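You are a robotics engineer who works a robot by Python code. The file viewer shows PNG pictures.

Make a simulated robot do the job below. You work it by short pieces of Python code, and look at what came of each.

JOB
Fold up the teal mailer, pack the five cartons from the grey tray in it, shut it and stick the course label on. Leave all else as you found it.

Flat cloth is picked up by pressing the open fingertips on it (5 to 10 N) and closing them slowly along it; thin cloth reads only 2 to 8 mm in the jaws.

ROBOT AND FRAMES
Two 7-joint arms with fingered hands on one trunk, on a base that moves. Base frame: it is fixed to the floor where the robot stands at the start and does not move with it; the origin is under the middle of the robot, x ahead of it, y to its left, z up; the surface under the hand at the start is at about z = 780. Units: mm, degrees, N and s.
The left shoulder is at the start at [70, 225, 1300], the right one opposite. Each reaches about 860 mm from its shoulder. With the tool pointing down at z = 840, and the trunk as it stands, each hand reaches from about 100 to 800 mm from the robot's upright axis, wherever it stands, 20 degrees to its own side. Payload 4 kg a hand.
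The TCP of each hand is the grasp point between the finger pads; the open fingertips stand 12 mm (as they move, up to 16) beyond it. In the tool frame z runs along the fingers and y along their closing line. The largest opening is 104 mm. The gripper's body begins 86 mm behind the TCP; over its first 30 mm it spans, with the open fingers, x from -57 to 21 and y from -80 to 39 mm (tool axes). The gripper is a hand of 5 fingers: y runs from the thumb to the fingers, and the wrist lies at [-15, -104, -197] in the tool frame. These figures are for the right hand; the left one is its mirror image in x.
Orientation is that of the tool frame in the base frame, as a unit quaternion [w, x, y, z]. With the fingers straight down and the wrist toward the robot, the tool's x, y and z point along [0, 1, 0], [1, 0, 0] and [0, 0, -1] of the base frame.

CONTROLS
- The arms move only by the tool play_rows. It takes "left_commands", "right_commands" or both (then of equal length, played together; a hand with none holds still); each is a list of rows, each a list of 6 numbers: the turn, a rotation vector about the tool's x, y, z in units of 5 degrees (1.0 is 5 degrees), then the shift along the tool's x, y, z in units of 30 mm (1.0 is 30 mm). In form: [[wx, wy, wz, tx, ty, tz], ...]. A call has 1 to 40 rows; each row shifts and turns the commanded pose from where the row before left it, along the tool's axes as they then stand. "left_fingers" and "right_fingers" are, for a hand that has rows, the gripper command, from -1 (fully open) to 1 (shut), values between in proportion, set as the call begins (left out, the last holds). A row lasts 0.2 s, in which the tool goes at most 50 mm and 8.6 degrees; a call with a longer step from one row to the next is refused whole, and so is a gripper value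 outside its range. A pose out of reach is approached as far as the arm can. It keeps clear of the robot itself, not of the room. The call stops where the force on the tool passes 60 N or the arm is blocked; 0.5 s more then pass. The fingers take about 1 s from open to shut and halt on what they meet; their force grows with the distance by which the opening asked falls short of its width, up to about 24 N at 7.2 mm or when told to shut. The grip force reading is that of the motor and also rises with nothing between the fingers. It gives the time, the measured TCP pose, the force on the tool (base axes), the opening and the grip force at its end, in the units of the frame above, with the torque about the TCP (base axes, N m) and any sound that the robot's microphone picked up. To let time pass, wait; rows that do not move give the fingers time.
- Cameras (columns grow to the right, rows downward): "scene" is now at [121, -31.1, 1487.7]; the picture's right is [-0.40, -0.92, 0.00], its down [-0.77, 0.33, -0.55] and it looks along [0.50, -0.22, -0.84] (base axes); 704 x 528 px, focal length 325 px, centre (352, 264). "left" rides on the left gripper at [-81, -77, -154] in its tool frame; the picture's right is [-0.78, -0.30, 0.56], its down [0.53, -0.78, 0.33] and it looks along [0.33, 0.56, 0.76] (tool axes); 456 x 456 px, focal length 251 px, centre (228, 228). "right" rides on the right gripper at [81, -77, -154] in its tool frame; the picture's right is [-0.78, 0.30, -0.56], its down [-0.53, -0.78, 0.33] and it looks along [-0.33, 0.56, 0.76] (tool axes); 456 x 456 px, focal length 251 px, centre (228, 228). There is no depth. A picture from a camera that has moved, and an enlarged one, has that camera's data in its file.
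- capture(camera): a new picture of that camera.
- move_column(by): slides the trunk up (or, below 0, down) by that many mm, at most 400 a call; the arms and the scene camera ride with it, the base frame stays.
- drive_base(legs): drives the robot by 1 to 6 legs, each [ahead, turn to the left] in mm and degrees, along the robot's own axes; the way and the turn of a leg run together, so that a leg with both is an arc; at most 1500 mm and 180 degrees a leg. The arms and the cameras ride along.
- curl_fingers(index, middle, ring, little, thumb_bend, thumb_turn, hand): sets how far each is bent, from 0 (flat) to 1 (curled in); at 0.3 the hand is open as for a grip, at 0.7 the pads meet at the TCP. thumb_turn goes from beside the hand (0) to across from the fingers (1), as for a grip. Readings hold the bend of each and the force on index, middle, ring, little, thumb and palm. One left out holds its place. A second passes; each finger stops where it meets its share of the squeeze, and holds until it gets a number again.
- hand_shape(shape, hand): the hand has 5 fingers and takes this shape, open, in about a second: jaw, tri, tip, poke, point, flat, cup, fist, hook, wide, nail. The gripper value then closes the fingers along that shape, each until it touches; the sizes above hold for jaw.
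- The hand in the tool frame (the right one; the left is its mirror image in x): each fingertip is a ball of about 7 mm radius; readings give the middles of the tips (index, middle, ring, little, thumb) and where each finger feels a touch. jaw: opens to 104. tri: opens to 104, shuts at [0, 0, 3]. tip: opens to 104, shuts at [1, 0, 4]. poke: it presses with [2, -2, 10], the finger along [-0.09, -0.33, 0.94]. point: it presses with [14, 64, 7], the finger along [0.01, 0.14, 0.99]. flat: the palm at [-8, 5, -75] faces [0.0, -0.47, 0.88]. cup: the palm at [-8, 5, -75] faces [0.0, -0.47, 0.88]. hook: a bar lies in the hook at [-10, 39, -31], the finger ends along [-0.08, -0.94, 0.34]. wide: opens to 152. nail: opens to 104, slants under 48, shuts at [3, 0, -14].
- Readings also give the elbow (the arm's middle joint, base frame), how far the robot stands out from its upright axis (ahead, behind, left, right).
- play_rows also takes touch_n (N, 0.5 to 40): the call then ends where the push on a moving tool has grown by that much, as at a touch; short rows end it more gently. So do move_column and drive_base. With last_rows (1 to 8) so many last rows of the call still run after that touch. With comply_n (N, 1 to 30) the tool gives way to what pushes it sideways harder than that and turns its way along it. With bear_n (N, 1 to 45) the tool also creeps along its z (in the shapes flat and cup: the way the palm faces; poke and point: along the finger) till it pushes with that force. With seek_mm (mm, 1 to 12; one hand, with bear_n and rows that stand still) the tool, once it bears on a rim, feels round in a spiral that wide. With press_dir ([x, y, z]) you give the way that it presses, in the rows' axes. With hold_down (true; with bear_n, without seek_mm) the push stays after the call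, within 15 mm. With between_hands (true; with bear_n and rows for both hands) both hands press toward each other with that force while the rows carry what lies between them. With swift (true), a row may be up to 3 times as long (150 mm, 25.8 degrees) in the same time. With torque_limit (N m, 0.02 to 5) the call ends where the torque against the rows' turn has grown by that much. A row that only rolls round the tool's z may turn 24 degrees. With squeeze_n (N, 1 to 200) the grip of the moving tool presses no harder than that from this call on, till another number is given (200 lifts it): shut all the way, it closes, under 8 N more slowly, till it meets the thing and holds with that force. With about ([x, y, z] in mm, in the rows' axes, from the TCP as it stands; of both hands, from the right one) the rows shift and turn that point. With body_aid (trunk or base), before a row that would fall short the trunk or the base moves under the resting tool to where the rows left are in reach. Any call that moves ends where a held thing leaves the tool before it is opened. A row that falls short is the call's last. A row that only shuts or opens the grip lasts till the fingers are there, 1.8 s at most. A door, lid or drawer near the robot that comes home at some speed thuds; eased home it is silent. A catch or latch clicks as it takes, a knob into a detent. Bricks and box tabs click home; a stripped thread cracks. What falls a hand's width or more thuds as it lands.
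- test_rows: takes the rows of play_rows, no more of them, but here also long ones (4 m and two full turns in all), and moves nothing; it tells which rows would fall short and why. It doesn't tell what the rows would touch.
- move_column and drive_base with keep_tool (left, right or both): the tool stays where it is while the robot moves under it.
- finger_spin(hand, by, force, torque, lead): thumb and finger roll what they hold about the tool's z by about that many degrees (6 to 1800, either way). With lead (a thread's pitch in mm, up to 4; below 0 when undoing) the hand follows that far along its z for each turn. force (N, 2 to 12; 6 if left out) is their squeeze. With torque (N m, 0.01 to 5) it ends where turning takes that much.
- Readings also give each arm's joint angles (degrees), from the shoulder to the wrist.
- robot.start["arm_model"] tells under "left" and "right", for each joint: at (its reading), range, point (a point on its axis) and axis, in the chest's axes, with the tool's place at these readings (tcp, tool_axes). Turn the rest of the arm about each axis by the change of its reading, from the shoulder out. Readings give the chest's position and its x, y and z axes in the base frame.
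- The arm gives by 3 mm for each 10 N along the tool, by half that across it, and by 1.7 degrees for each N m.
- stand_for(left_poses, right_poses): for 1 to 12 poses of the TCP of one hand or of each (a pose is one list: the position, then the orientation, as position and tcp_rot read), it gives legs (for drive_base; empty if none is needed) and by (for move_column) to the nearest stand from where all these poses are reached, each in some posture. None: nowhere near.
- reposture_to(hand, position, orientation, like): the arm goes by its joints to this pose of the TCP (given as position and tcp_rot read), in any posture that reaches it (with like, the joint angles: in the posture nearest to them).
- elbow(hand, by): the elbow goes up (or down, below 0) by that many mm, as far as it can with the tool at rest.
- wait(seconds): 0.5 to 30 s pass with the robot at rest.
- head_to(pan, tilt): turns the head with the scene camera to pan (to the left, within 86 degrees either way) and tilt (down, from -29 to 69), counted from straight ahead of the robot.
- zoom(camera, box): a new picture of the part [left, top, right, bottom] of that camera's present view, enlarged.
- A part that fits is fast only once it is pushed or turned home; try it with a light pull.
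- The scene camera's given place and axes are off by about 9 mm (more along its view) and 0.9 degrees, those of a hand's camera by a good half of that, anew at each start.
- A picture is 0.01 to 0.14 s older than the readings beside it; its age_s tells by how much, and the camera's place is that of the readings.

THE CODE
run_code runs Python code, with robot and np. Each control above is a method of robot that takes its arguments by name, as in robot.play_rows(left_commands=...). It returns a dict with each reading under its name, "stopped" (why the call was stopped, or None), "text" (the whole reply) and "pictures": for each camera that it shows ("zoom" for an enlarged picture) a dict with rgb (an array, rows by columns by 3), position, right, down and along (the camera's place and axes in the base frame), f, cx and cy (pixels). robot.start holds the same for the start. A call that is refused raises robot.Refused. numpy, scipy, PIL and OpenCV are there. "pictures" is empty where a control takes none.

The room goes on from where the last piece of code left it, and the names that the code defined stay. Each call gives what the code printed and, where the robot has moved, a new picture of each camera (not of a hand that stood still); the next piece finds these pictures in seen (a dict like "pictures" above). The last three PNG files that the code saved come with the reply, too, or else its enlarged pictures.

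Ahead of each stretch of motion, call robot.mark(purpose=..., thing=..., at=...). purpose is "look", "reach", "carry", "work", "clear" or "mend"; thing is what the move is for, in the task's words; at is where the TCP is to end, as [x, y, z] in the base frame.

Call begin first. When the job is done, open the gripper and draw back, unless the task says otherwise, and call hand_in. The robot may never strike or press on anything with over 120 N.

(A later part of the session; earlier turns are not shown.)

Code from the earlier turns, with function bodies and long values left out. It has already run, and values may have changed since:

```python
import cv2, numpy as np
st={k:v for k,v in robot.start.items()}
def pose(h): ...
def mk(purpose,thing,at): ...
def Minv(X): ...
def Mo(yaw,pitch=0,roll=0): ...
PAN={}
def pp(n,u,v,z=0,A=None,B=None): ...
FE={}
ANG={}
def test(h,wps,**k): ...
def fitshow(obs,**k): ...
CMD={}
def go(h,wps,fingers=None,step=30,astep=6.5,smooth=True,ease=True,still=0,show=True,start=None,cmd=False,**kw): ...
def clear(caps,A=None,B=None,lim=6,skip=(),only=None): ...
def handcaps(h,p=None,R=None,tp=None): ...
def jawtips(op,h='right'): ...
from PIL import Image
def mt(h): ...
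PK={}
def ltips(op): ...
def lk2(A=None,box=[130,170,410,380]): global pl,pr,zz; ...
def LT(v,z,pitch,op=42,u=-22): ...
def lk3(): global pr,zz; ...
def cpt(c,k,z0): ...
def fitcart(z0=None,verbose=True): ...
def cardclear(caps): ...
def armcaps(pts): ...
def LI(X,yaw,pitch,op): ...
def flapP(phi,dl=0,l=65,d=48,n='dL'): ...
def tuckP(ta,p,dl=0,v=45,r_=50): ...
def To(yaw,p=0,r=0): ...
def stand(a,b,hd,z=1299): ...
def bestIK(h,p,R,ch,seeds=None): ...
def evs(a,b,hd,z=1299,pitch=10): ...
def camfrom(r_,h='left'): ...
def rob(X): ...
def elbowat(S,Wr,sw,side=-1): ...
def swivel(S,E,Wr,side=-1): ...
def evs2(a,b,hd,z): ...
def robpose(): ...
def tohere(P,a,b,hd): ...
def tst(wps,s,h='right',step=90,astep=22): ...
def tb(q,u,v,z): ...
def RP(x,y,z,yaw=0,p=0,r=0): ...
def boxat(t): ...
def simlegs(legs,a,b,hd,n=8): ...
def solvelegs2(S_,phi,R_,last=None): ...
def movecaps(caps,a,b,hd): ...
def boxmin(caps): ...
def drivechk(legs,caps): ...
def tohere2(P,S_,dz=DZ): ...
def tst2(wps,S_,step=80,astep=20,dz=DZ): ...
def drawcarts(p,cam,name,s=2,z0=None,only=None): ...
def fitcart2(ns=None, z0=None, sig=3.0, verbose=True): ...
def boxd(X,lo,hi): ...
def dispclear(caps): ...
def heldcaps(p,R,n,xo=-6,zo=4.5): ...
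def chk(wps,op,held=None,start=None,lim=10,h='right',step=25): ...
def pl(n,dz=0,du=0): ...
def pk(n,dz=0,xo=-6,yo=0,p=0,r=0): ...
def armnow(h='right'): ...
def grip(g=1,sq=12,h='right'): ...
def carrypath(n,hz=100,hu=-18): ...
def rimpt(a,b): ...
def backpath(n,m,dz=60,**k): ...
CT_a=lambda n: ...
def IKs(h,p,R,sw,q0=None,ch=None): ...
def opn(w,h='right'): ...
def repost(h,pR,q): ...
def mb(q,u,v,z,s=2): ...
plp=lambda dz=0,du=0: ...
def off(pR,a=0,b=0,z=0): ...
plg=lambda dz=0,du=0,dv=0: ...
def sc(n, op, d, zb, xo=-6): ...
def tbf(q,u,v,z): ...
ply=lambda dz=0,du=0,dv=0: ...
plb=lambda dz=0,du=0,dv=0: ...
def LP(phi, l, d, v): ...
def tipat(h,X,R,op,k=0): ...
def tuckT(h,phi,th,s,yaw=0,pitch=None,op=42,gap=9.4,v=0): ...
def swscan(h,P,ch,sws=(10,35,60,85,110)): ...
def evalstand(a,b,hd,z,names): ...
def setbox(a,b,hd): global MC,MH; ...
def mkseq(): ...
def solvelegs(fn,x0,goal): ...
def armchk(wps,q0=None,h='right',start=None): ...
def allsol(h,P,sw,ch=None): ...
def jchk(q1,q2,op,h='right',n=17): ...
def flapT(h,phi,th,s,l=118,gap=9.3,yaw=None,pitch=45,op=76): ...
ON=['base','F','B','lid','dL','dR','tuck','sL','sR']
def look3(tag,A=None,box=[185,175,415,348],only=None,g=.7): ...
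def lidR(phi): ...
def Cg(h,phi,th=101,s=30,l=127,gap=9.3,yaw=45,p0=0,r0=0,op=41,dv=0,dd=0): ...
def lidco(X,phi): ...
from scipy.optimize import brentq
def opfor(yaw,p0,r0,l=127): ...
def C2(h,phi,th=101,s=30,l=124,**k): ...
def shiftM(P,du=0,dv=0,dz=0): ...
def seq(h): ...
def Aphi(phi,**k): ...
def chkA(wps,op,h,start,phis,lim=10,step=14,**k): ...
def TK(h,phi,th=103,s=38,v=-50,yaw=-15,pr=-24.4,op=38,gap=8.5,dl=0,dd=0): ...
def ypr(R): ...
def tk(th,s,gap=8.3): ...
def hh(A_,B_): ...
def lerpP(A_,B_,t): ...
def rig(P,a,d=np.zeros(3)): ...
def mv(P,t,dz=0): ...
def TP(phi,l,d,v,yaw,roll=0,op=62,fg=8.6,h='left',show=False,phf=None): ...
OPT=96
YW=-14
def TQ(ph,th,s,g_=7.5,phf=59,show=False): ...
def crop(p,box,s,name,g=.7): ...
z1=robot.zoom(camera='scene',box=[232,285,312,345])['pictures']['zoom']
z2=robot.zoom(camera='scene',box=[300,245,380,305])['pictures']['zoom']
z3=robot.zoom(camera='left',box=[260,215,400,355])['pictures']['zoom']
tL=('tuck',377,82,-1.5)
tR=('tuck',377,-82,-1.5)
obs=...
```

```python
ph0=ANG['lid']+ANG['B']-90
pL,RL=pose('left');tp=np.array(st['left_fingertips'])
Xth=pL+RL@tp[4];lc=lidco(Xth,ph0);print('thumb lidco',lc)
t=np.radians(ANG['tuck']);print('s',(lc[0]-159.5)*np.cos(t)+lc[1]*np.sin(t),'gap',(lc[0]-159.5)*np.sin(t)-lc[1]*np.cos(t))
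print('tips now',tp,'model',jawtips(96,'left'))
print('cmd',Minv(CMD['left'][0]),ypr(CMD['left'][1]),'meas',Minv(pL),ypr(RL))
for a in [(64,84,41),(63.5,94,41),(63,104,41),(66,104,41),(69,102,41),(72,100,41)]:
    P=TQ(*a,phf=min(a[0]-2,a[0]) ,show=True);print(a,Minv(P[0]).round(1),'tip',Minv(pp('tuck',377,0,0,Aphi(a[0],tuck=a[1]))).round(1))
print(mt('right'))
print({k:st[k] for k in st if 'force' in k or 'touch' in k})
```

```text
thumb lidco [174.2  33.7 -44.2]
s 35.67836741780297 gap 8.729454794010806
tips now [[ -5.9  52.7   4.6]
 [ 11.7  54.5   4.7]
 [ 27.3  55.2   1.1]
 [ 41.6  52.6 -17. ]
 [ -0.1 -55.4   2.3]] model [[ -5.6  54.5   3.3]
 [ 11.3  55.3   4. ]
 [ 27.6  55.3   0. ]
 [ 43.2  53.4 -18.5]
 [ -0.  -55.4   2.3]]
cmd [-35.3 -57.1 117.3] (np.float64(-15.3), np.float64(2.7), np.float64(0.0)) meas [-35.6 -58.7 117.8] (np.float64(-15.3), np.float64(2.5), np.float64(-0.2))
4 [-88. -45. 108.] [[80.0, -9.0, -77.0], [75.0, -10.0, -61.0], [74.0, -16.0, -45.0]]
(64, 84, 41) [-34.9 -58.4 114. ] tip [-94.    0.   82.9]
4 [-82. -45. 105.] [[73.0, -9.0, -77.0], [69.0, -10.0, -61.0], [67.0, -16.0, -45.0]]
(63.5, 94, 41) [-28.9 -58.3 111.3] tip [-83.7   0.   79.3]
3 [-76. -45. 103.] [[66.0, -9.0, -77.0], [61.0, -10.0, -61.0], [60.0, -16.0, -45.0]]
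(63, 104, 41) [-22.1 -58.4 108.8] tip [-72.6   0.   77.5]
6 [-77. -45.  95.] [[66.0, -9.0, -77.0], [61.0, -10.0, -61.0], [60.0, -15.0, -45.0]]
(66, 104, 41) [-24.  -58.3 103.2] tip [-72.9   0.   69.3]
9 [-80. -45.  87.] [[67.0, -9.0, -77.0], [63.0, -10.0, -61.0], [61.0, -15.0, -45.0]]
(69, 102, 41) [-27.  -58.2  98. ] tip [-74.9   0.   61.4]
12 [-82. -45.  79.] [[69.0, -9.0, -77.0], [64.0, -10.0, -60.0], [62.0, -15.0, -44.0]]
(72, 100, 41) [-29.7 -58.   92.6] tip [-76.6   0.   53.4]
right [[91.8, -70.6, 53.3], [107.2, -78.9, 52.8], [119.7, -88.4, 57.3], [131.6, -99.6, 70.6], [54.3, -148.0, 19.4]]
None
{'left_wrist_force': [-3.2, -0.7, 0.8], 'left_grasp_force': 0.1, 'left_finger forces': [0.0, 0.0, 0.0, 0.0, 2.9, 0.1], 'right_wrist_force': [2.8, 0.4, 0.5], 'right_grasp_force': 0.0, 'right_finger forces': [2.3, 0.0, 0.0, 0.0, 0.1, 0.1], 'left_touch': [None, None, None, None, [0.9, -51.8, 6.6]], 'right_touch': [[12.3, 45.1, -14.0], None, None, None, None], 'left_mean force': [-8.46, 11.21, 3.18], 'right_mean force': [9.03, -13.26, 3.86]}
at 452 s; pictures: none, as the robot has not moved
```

```python
w=[TQ(64,91,36,8.2,phf=61,show=True),TQ(63.5,103,36,8.2,phf=61,show=True)]
print([Minv(P[0]).round(1) for P in w])
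mk('work','tuck flap of the mailer lid',w[-1][0])
r=go('left',w,step=4,astep=2,still=1,cmd=True)
mt('left');mt('right')
look3('29',Aphi(63.5,tuck=103))
```

```text
2 [-83. -45. 110.] [[74.0, -9.0, -77.0], [70.0, -10.0, -61.0], [68.0, -16.0, -45.0]]
1 [-76. -45. 107.] [[66.0, -9.0, -77.0], [62.0, -10.0, -61.0], [60.0, -16.0, -45.0]]
[array([-29.4, -58.4, 114.1]), array([-22.4, -58.4, 110.8])]
t 453.7 stopped: None
left p [ 567.5 -438.2  894.4] q [0.009, 0.704, 0.71, 0.005] F [-5.4, -0.8, 2.3] T [-0.02, 0.13, -0.01] w 92.9 ff [0.0, 0.1, 0.0, 0.0, 4.9, 0.0] J [65.5, 0.9, -108.8, 83.5, 25.4, -70.2, 98.1]
{'left_touch': [None, None, None, None, [0.5, -51.2, 4.4]], 'right_touch': [[12.5, 44.7, -14.2], None, None, None, None], "left joints allow a turn about the tool's z of": [70.0, -60.0]}
 rows 7 err [ 0.  -0.6  0.8] 0.4
left [[27.1, -77.6, 108.1], [33.2, -61.0, 107.9], [37.6, -46.0, 111.4], [38.3, -31.3, 129.4], [-76.3, -45.6, 108.2]]
right [[93.6, -72.6, 53.8], [108.9, -80.9, 53.3], [121.4, -90.4, 57.7], [133.3, -101.7, 71.0], [56.0, -149.8, 19.7]]
at 454 s; pictures: scene, left, a.png, b.png, c.png
```

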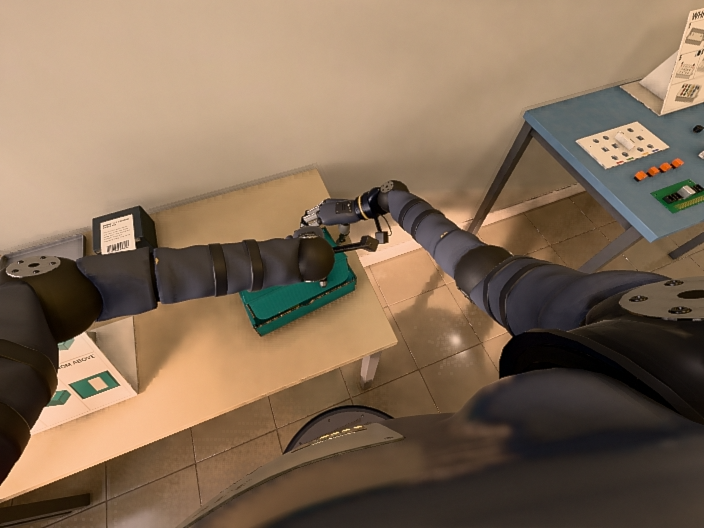

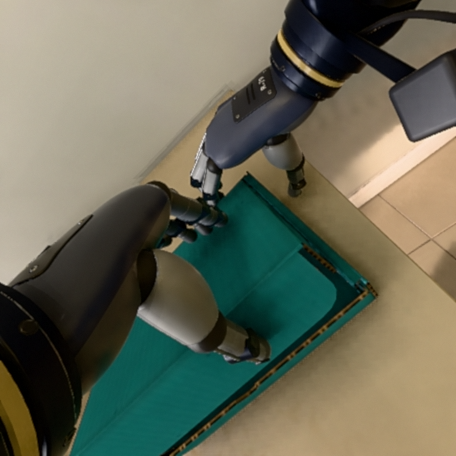

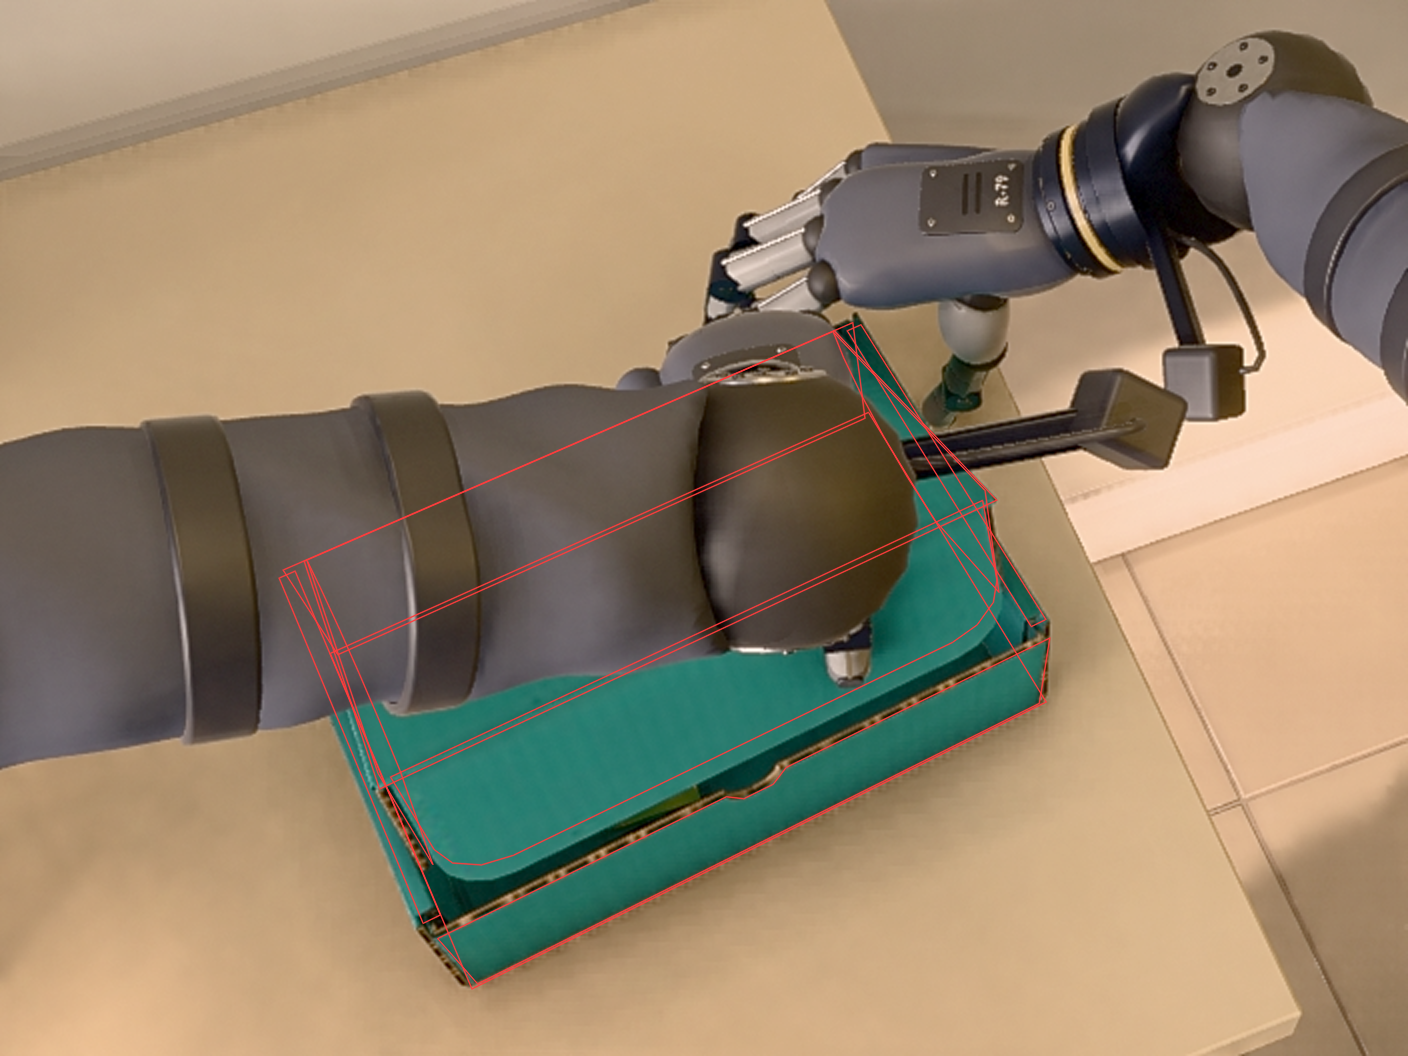

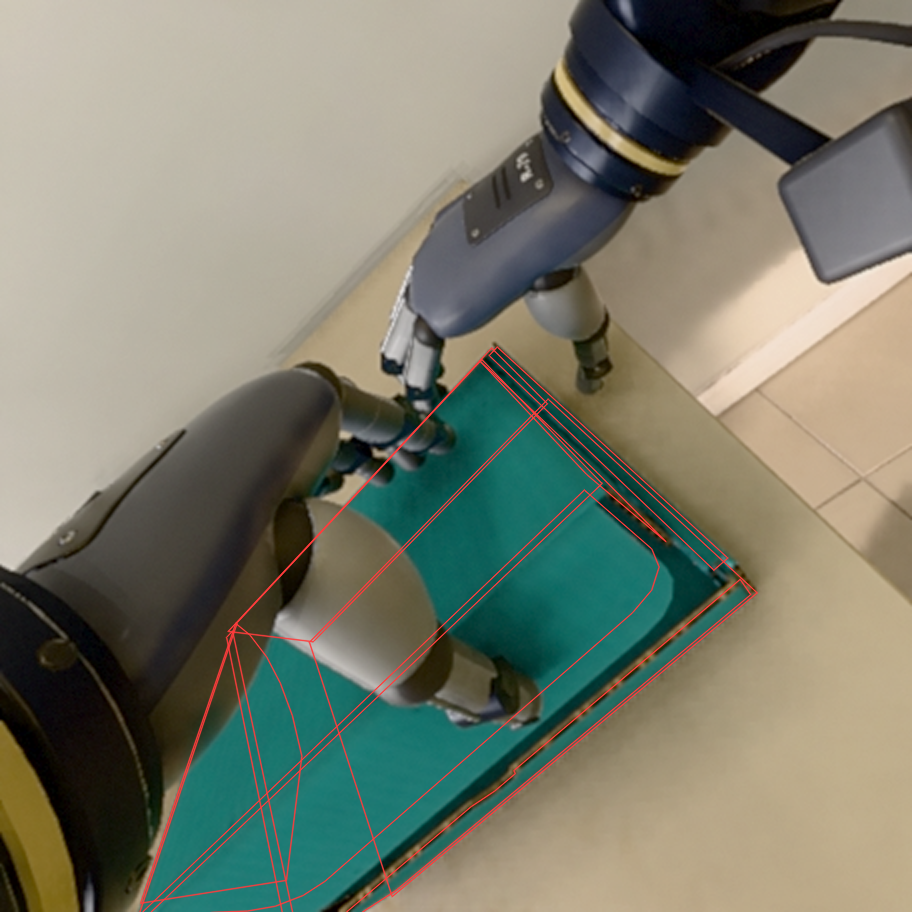

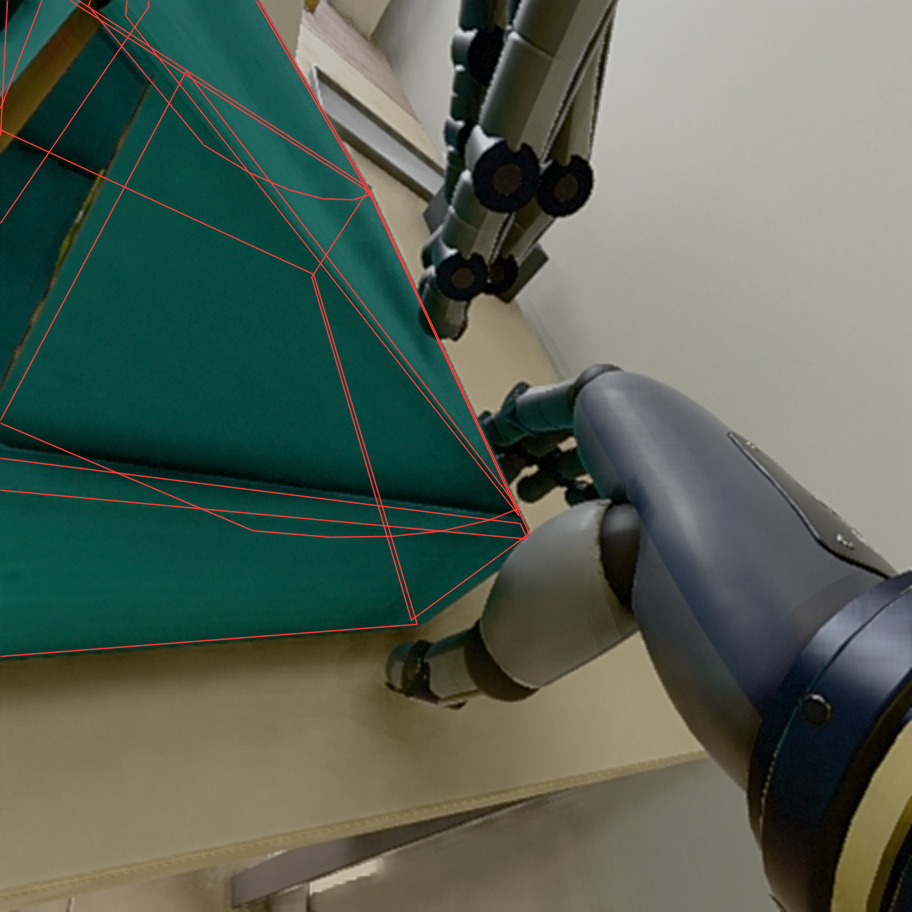

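```python
ANG.update(Aphi(65,tuck=98))
def FP(phi,l,zth,v=-61,yaw=YW,op=OPT,fg=8.6,show=False):
    tp=jawtips(op,'left')
    def mkP(p):
        R=Mo(yaw,p,0);P=tipat('left',LP(phi,l,-fg,v),R,op,1)
        dmax=max(lidco(P[0]+R@t,phi)[1] for t in tp[:3])+fg
        n=LP(phi,0,1,0)-LP(phi,0,0,0)
        return (P[0]-n*dmax,R)
    p=brentq(lambda p:Minv(mkP(p)[0]+mkP(p)[1]@tp[4])[2]-zth,-45,60);P=mkP(p)
    if show: print(round(p,1),'thumb',Minv(P[0]+P[1]@tp[4]).round(),[lidco(P[0]+P[1]@t,phi).round().tolist() for t in tp[:4]])
    return P
w=[TQ(67.5,103,36,8.2,phf=67,show=True),TQ(72,101,36,8.2,phf=72,show=True),FP(78,70,85,show=True),FP(84,71,87,show=True),FP(90,71,88,show=True)]
print([Minv(P[0]).round(1) for P in w])
print(robot.start['arm_model']['left'])
armchk(w,np.array(st['left_joints']) if 'left_joints' in st else None,'left',CMD['left']) if False else None
print([k for k in st])
```

```text
4 [-78. -45.  96.] [[65.0, -9.0, -77.0], [60.0, -10.0, -61.0], [58.0, -15.0, -45.0]]
8 [-81. -45.  84.] [[66.0, -9.0, -77.0], [61.0, -10.0, -61.0], [59.0, -14.0, -45.0]]
4.8 thumb [-94. -45.  85.] [[75.0, -9.0, -77.0], [70.0, -9.0, -61.0], [67.0, -14.0, -45.0], [71.0, -32.0, -29.0]]
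-0.1 thumb [-97. -45.  87.] [[76.0, -9.0, -77.0], [71.0, -9.0, -61.0], [67.0, -13.0, -45.0], [67.0, -32.0, -30.0]]
-4.4 thumb [-98. -45.  88.] [[76.0, -9.0, -77.0], [71.0, -9.0, -61.0], [67.0, -13.0, -45.0], [63.0, -31.0, -30.0]]
[array([-24.9, -58.3, 102. ]), array([-28.3, -58.2,  93.5]), array([-40.2, -58.5,  91.9]), array([-43.1, -58.6,  89.2]), array([-44. , -58.7,  86. ])]
{'at': [15.21, 4.67, -25.99, 135.53, -5.94, -113.81, 23.45], 'range': [[-66.0, 170.0], [-23.0, 147.0], [-147.0, 147.0], [2.0, 144.0], [-164.0, 164.0], [-115.0, 115.0], [-172.0, 172.0]], 'point': [[69.8, 155.1, 0.1], [69.8, 225.1, 0.1], [95.7, 233.2, -95.2], [173.7, 243.2, -313.3], [232.3, 202.0, -241.8], [322.4, 125.3, -67.4], [355.5, 125.3, -111.3]], 'axis': [[0.0, -1.0, 0.0001], [0.9649, 0.0, 0.2625], [-0.2616, -0.0813, 0.9617], [-0.4036, -0.8959, -0.1856], [-0.4274, 0.364, -0.8275], [-0.3178, -0.9174, -0.2394], [-0.6018, 0.0001, 0.7987]], 'slides': [False, False, False, False, False, False, False], 'tcp': [426.8, 110.3, -264.6], 'tool_axes': [[0.0, 1.0, -0.0001], [1.0, 0.0, 0.0], [0.0, -0.0001, -1.0]]}
['stopped', 'text', 'time', 'left_position', 'left_tcp_rot', 'left_wrist_force', 'left_torque', 'left_gripper_width', 'left_grasp_force', 'left_shape', 'left_bend', 'left_finger forces', 'left_fingertips', 'left_joint angles', 'left_elbow', 'right_position', 'right_tcp_rot', 'right_wrist_force', 'right_torque', 'right_gripper_width', 'right_grasp_force', 'right_shape', 'right_bend', 'right_finger forces', 'right_fingertips', 'right_joint angles', 'right_elbow', 'trunk travel left (down, up)', 'robot x, y, heading', 'stands out', 'chest position', 'chest axes', 'head pan, tilt', 'pictures', 'arm_model', "left joints allow a turn about the tool's z of", 'left_touch', "right joints allow a turn about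 the tool's z of", 'right_touch', 'stopped in row 6 (left hand)', 'left_mean force', 'left_still pressing with', 'right_mean force', 'heard', 'right_still pressing with', 'taken', 'every row is in reach', 'right fingertips at the last pose, as now bent (base frame)']
at 454 s; pictures: none, as the robot has not moved
```

```python
w=[TQ(67.5,103,36,8.2,phf=67,show=True),TQ(72,101,36,8.2,phf=72,show=True),FP(77,74,85,show=True),FP(83,72,87,show=True),FP(89,71,88,show=True)]
armchk(w,None,'left',CMD['left']);test('left',w,start=CMD['left'])
for P in w: print(hh(handcaps('left',P[0],P[1],jawtips(96,'left')),handcaps('right')))
for P,ph,th in zip(w,(67.5,72,77,83,89),(101,99,90,90,90)): print(clear(handcaps('left',P[0],P[1],jawtips(96,'left')),A=Aphi(ph,tuck=th),lim=8,only=['F','lid','tuck']))
```

```text
4 [-78. -45.  96.] [[65.0, -9.0, -77.0], [60.0, -10.0, -61.0], [58.0, -15.0, -45.0]]
8 [-81. -45.  84.] [[66.0, -9.0, -77.0], [61.0, -10.0, -61.0], [59.0, -14.0, -45.0]]
5.9 thumb [-97. -45.  85.] [[79.0, -9.0, -77.0], [74.0, -9.0, -61.0], [71.0, -14.0, -45.0], [75.0, -31.0, -29.0]]
0.6 thumb [-98. -45.  87.] [[77.0, -9.0, -77.0], [72.0, -9.0, -61.0], [69.0, -13.0, -45.0], [69.0, -32.0, -30.0]]
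-3.8 thumb [-98. -45.  88.] [[76.0, -9.0, -77.0], [71.0, -9.0, -61.0], [67.0, -13.0, -45.0], [64.0, -31.0, -30.0]]
arm-card (210, 'upper', 0) arm-box {} swivel [87, 86, 86] margin 23 J [  63.   -0. -109.   80.   29.  -69.   96.]
every row is in reach
(40, 'f0d', 'f0p')
(42, 'f1m', 'f0p')
(53, 'f1m', 'f0p')
(51, 'f1m', 'f0p')
(50, 'f1m', 'f0p')
{'f0d-lid': 1, 'f1d-lid': 2, 'f2d-lid': 7, 'thumb-lid': -2, 'thumb-tuck': -3}
{'thumb-F': 6, 'f0d-lid': 0, 'f1d-lid': 1, 'f2d-lid': 6, 'thumb-lid': -1, 'thumb-tuck': -3}
{'f0d-lid': 0, 'f1d-lid': 1, 'f2d-lid': 5}
{'f0d-lid': 0, 'f1d-lid': 0, 'f2d-lid': 5}
{'f0d-lid': 1, 'f1d-lid': 0, 'f2d-lid': 4}
at 454 s; pictures: scene
```

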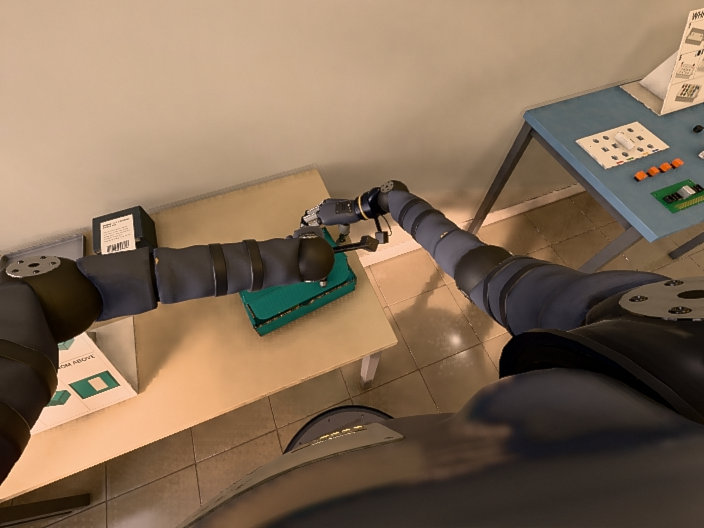

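```python
w=[TQ(67.5,103,36,8.2,phf=67),TQ(72,101,36,8.2,phf=72),FP(77,66,85,show=True),FP(83,67,86,show=True),FP(89,67,87,show=True)]
mk('work','lid of the mailer',w[-1][0])
r=go('left',w,step=5,astep=2.5,still=1,cmd=True,touch_n=14)
mt('left');mt('right')
look3('30',Aphi(88,tuck=90))
```

```text
5.0 thumb [-89. -45.  85.] [[71.0, -9.0, -77.0], [66.0, -9.0, -61.0], [63.0, -14.0, -45.0], [67.0, -32.0, -29.0]]
0.8 thumb [-93. -45.  86.] [[72.0, -9.0, -77.0], [67.0, -9.0, -61.0], [64.0, -13.0, -45.0], [64.0, -32.0, -29.0]]
-3.3 thumb [-94. -45.  87.] [[72.0, -9.0, -77.0], [67.0, -9.0, -61.0], [63.0, -13.0, -45.0], [60.0, -31.0, -30.0]]
t 456.6 stopped: None
left p [ 554.6 -441.   873.3] q [-0.012, 0.701, 0.713, -0.014] F [2.5, 1.3, 6.3] T [0.07, -0.41, 0.04] w 96.6 ff [0.0, 6.4, 0.1, 0.1, 0.1, 0.1] J [63.6, -0.2, -109.0, 81.0, 27.7, -69.2, 97.1]
{'left_touch': [None, [6.9, 59.0, 10.7], None, None, None], 'right_touch': [[14.1, 44.3, -14.3], None, None, None, None], "left joints allow a turn about the tool's z of": [60.0, -50.0]}
 rows 12 err [4.  1.3 4.4] 1.2
left [[17.6, -78.6, 85.6], [22.5, -61.2, 84.3], [24.2, -44.9, 87.3], [25.7, -30.5, 105.4], [-90.1, -45.8, 89.3]]
right [[91.0, -70.8, 54.6], [106.4, -79.0, 54.1], [119.0, -88.4, 58.5], [130.9, -99.6, 71.8], [54.0, -148.3, 20.6]]
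at 457 s; pictures: scene, left, a.png, b.png, c.png
```

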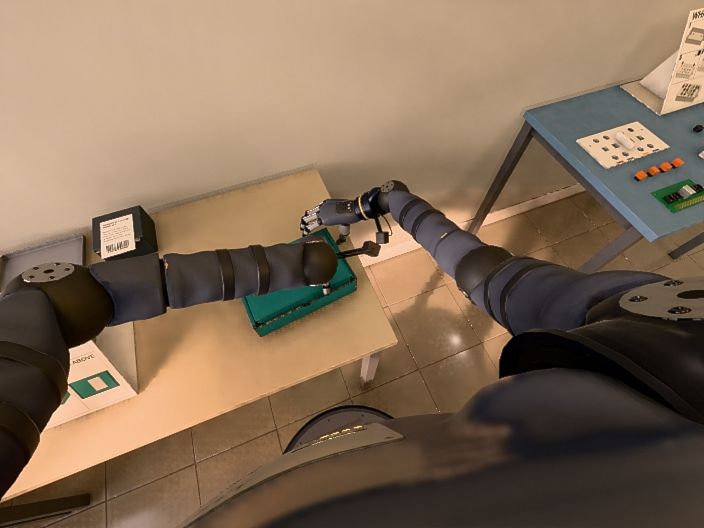

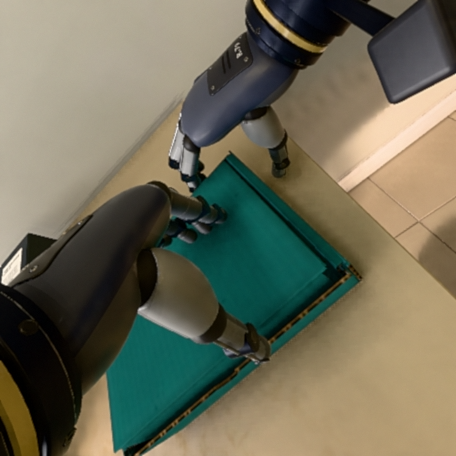

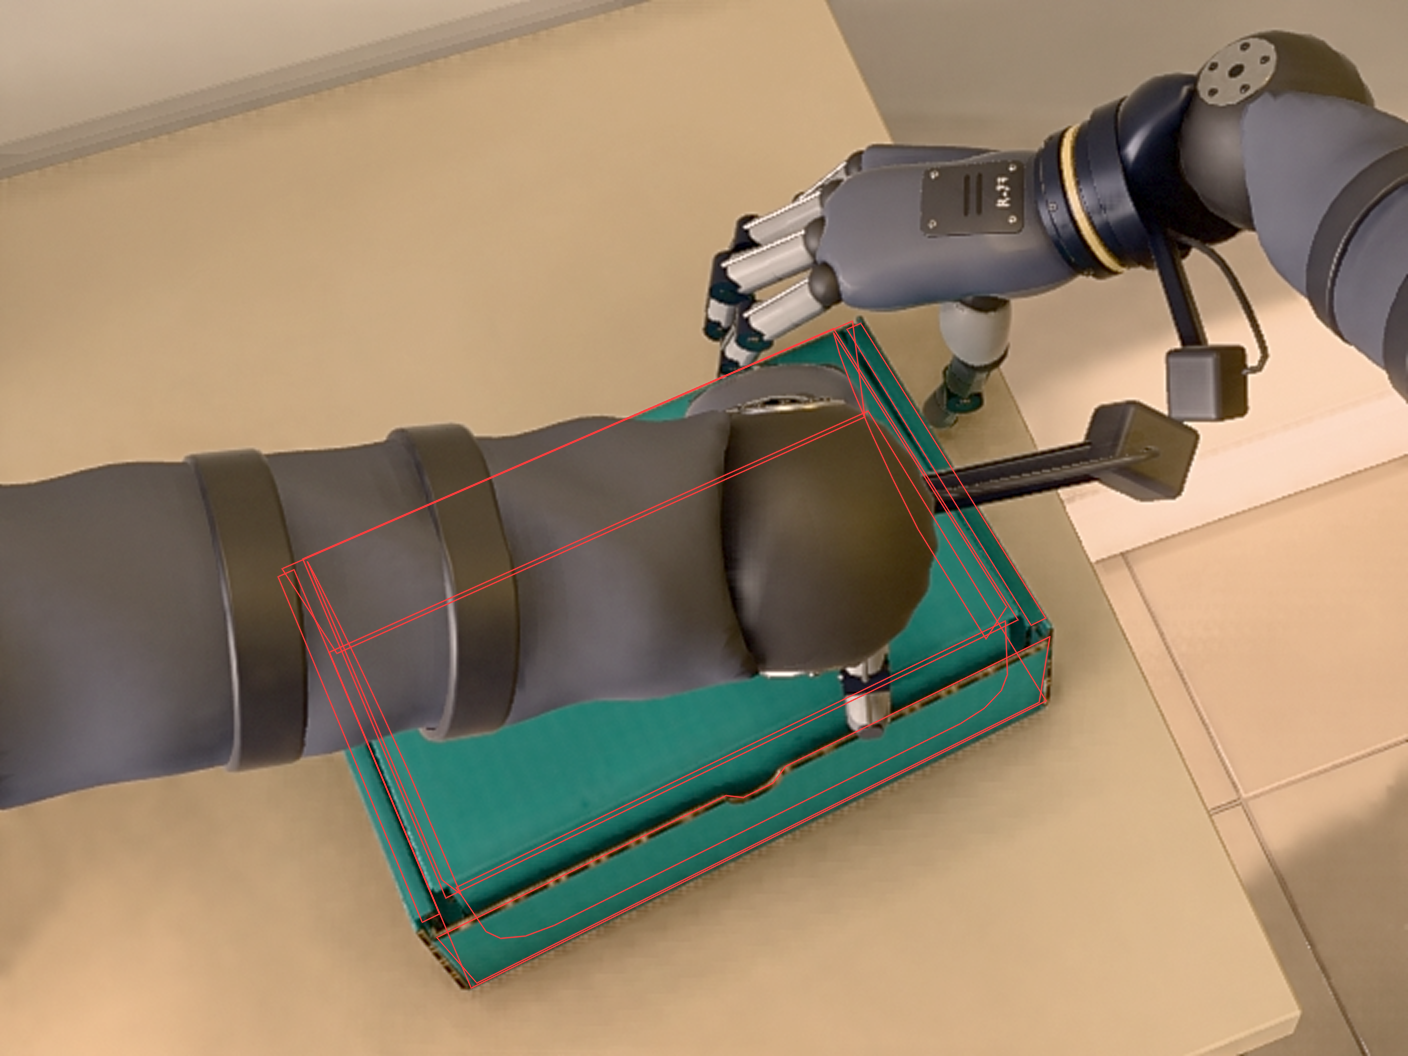

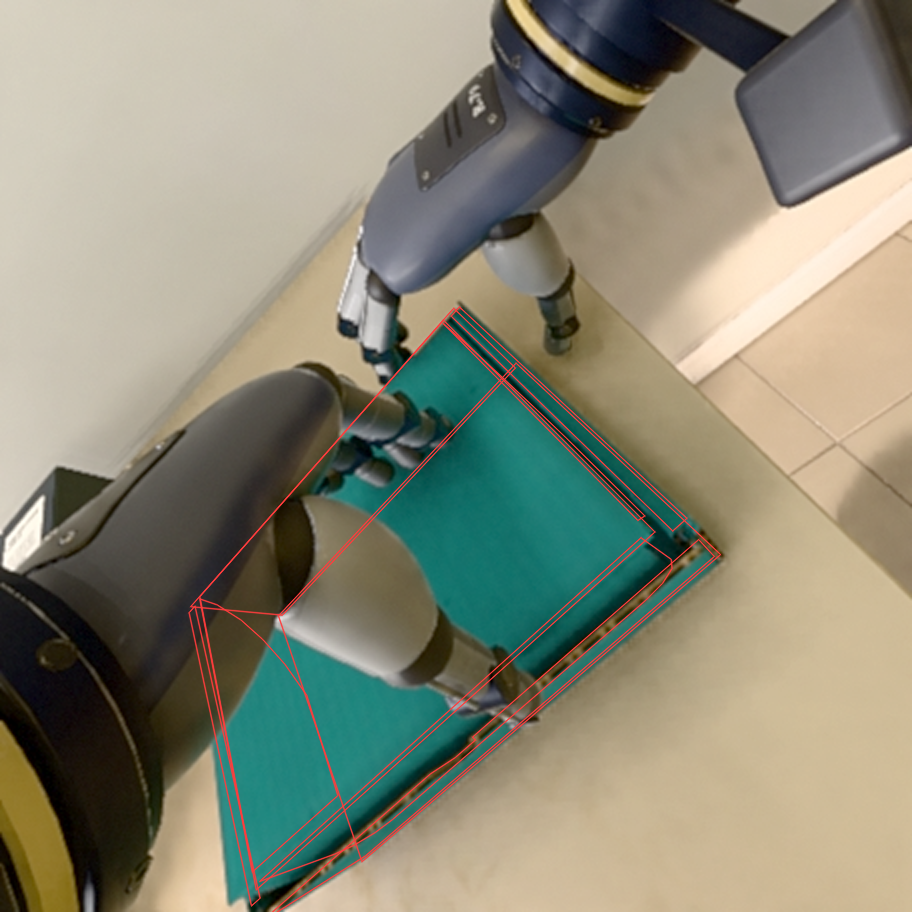

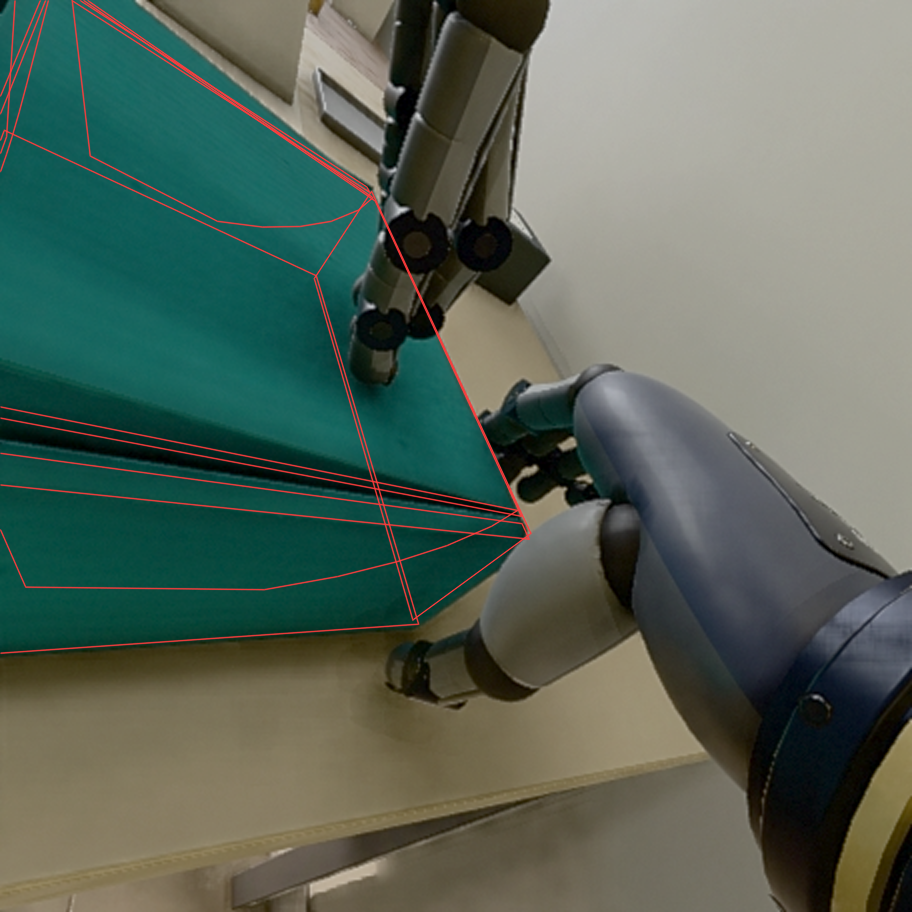

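```python
w=[FP(97,66,86,show=True)]
print(Minv(w[-1][0]),Minv(CMD['left'][0]))
mk('work','lid of the mailer',w[-1][0])
r=go('left',w,step=2.5,astep=2,still=2,cmd=True,touch_n=9,ease=False)
print(r['text'][-400:])
mt('left');mt('right')
look3('31',Aphi(90,tuck=90))
```

```text
-7.6 thumb [-93. -45.  86.] [[71.0, -10.0, -77.0], [66.0, -9.0, -61.0], [61.0, -12.0, -45.0], [55.0, -30.0, -30.0]]
[-39.  -58.8  80.9] [-39.9 -58.6  86.1]
t 457.9 stopped: None
left p [ 555.1 -443.4  870.1] q [-0.041, 0.701, 0.711, -0.039] F [1.5, 1.3, 9.1] T [0.13, -0.49, 0.04] w 94.1 ff [0.0, 8.9, 0.0, 0.0, 0.0, 0.0] J [64.2, -1.1, -108.3, 77.7, 33.9, -67.2, 92.9]
{'left_mean force': [1.28, 1.36, 9.09], 'left_touch': [None, [9.4, 54.5, 10.8], None, None, None], 'right_mean force': [-0.09, 0.2, 0.13], "left joints allow a turn about the tool's z of": [50.0, -50.0]}
 rows 5 err [ 3.5 -1.2  6.4] 1.1
8, 58.5, 85.2]
right_elbow: [359.9, -681.4, 1085.2]
left joints allow a turn about the tool's z of: [50.0, -50.0]
trunk travel left (down, up): [-841.0, 99.0]
robot x, y, heading: [69.9, -399.6, 8.2]
stands out: [655.0, 270.0, 308.0, 386.0]
chest position: [68.9, -400.1, 1345.2]
chest axes: [[0.9903, 0.1386, 0.0004], [-0.1386, 0.9903, -0.0003], [-0.0005, 0.0002, 1.0]]
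head pan, tilt: [-22.0, 60.1]
left [[15.3, -80.1, 77.1], [17.7, -62.5, 78.1], [23.8, -47.4, 80.1], [26.7, -33.5, 98.4], [-90.1, -48.2, 90.3]]
right [[91.1, -71.7, 55.1], [106.2, -78.7, 54.4], [118.8, -88.1, 58.9], [130.7, -99.3, 72.2], [53.9, -148.1, 20.9]]
at 458 s; pictures: scene, left, a.png, b.png, c.png
```

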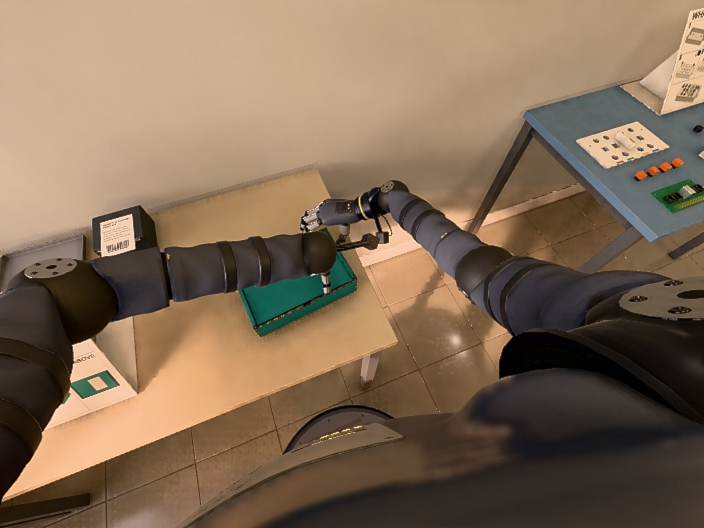

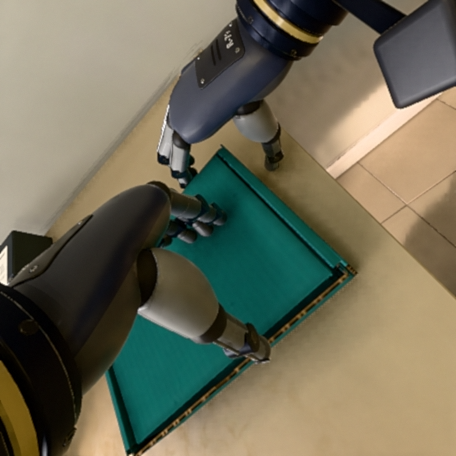

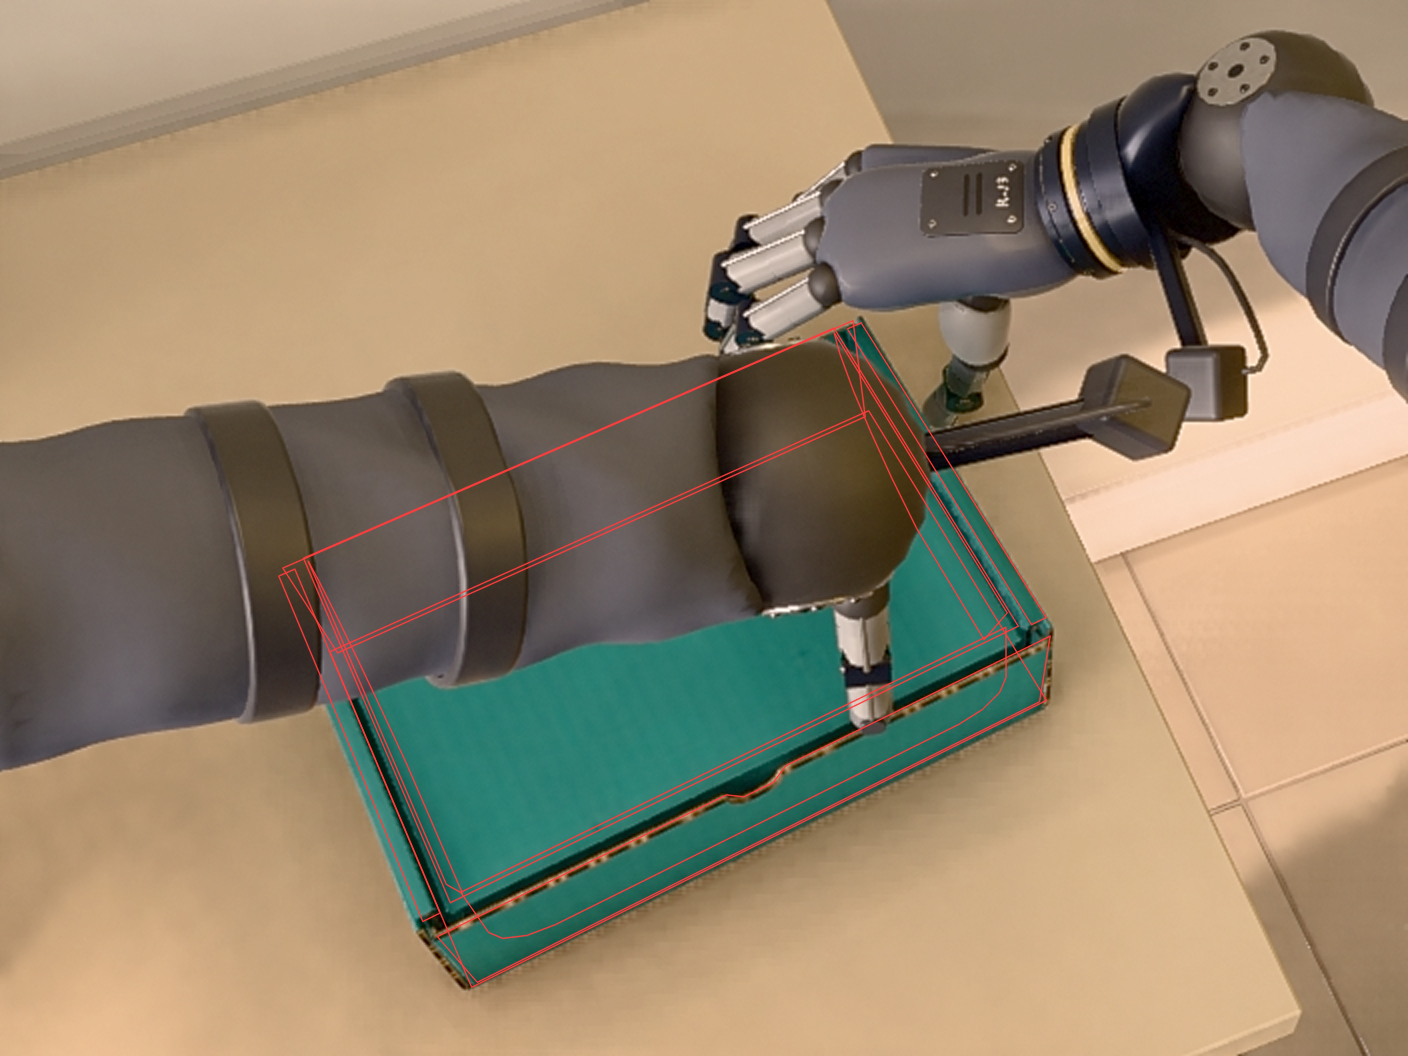

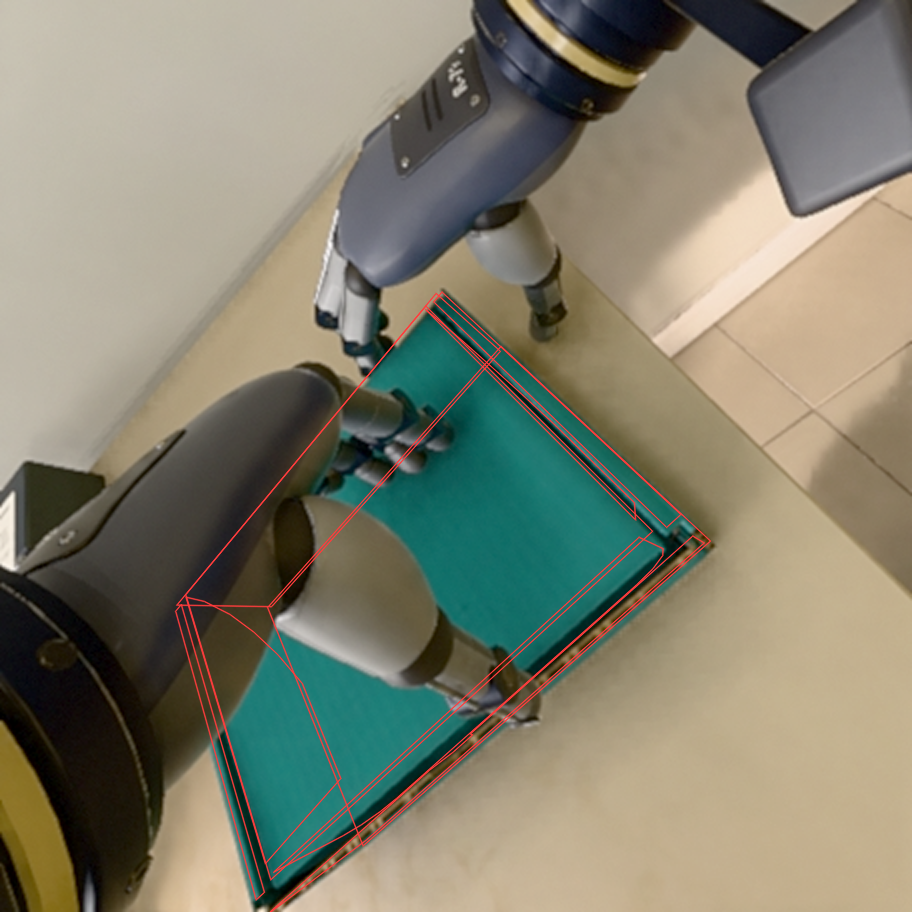

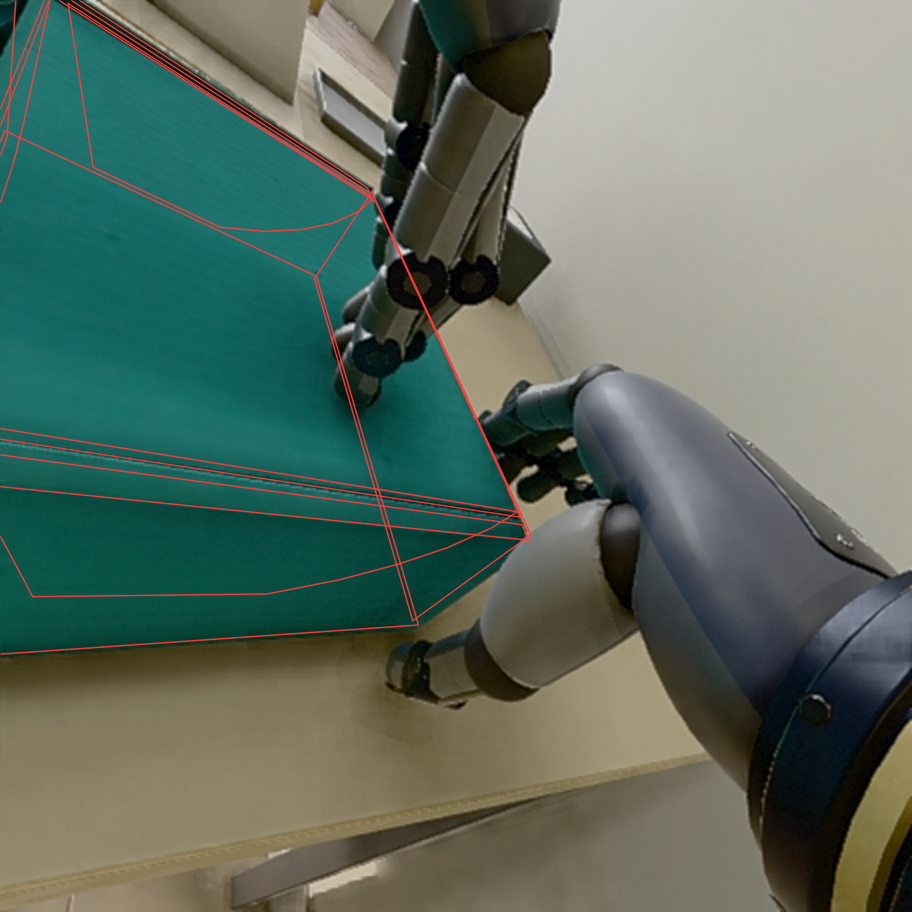

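```python
print(list(PK))
crop(PK['labS3'],[0,0,2000,2000],2,'a.png',g=.8);crop(PK['labR4z'],[0,0,2000,2000],2,'b.png',g=.8);crop(PK['labR5'],[0,0,2000,2000],2,'c.png',g=.8)
```

```text
['trayL1', 'trayS1', 'boxS2', 'card8', 'trayS2', 'trayR2', 'trayS3', 'labS3', 'labR3', 'sc9', 'boxS3', 'boxR3', 'redR', 'boxS4', 'boxR5', 'labR4', 'labR4z', 'purR', 'boxR6', 'boxR6z', 'boxR7', 'grnR', 'boxR8', 'boxR8z', 'yelR', 'yelRz', 'boxR9', 'boxS9', 'bluRz', 'boxR10', 'boxS10', 'boxR11', 'labR5', 'boxS12', 'boxL12', 'boxL13', 'boxS14', 'boxS15', 'boxL15', 'boxR15', 'boxS16', 'boxL16', 'boxR16', 'boxS17', 'boxL17', 'boxR17', 'boxS18', 'boxL18', 'boxR18', 'boxS19', 'boxL19', 'boxR19', 'boxS20', 'boxL20', 'boxR20', 'boxL20z', 'boxS20z', 'boxS21z', 'boxL21', 'boxS22z', 'boxL22', 'boxS23', 'boxL23', 'boxR23', 'boxS24', 'boxL24', 'boxR24', 'boxS25', 'boxL25', 'boxR25', 'boxL25z', 'boxS26', 'boxL26', 'boxR26', 'boxS27', 'boxL27', 'boxR27', 'boxS28', 'boxL28', 'boxR28', 'z28a', 'z28b', 'z28c', 'boxS29', 'boxL29', 'boxR29', 'boxS30', 'boxL30', 'boxR30', 'boxS31', 'boxL31', 'boxR31']
at 458 s; pictures: a.png, b.png, c.png
```

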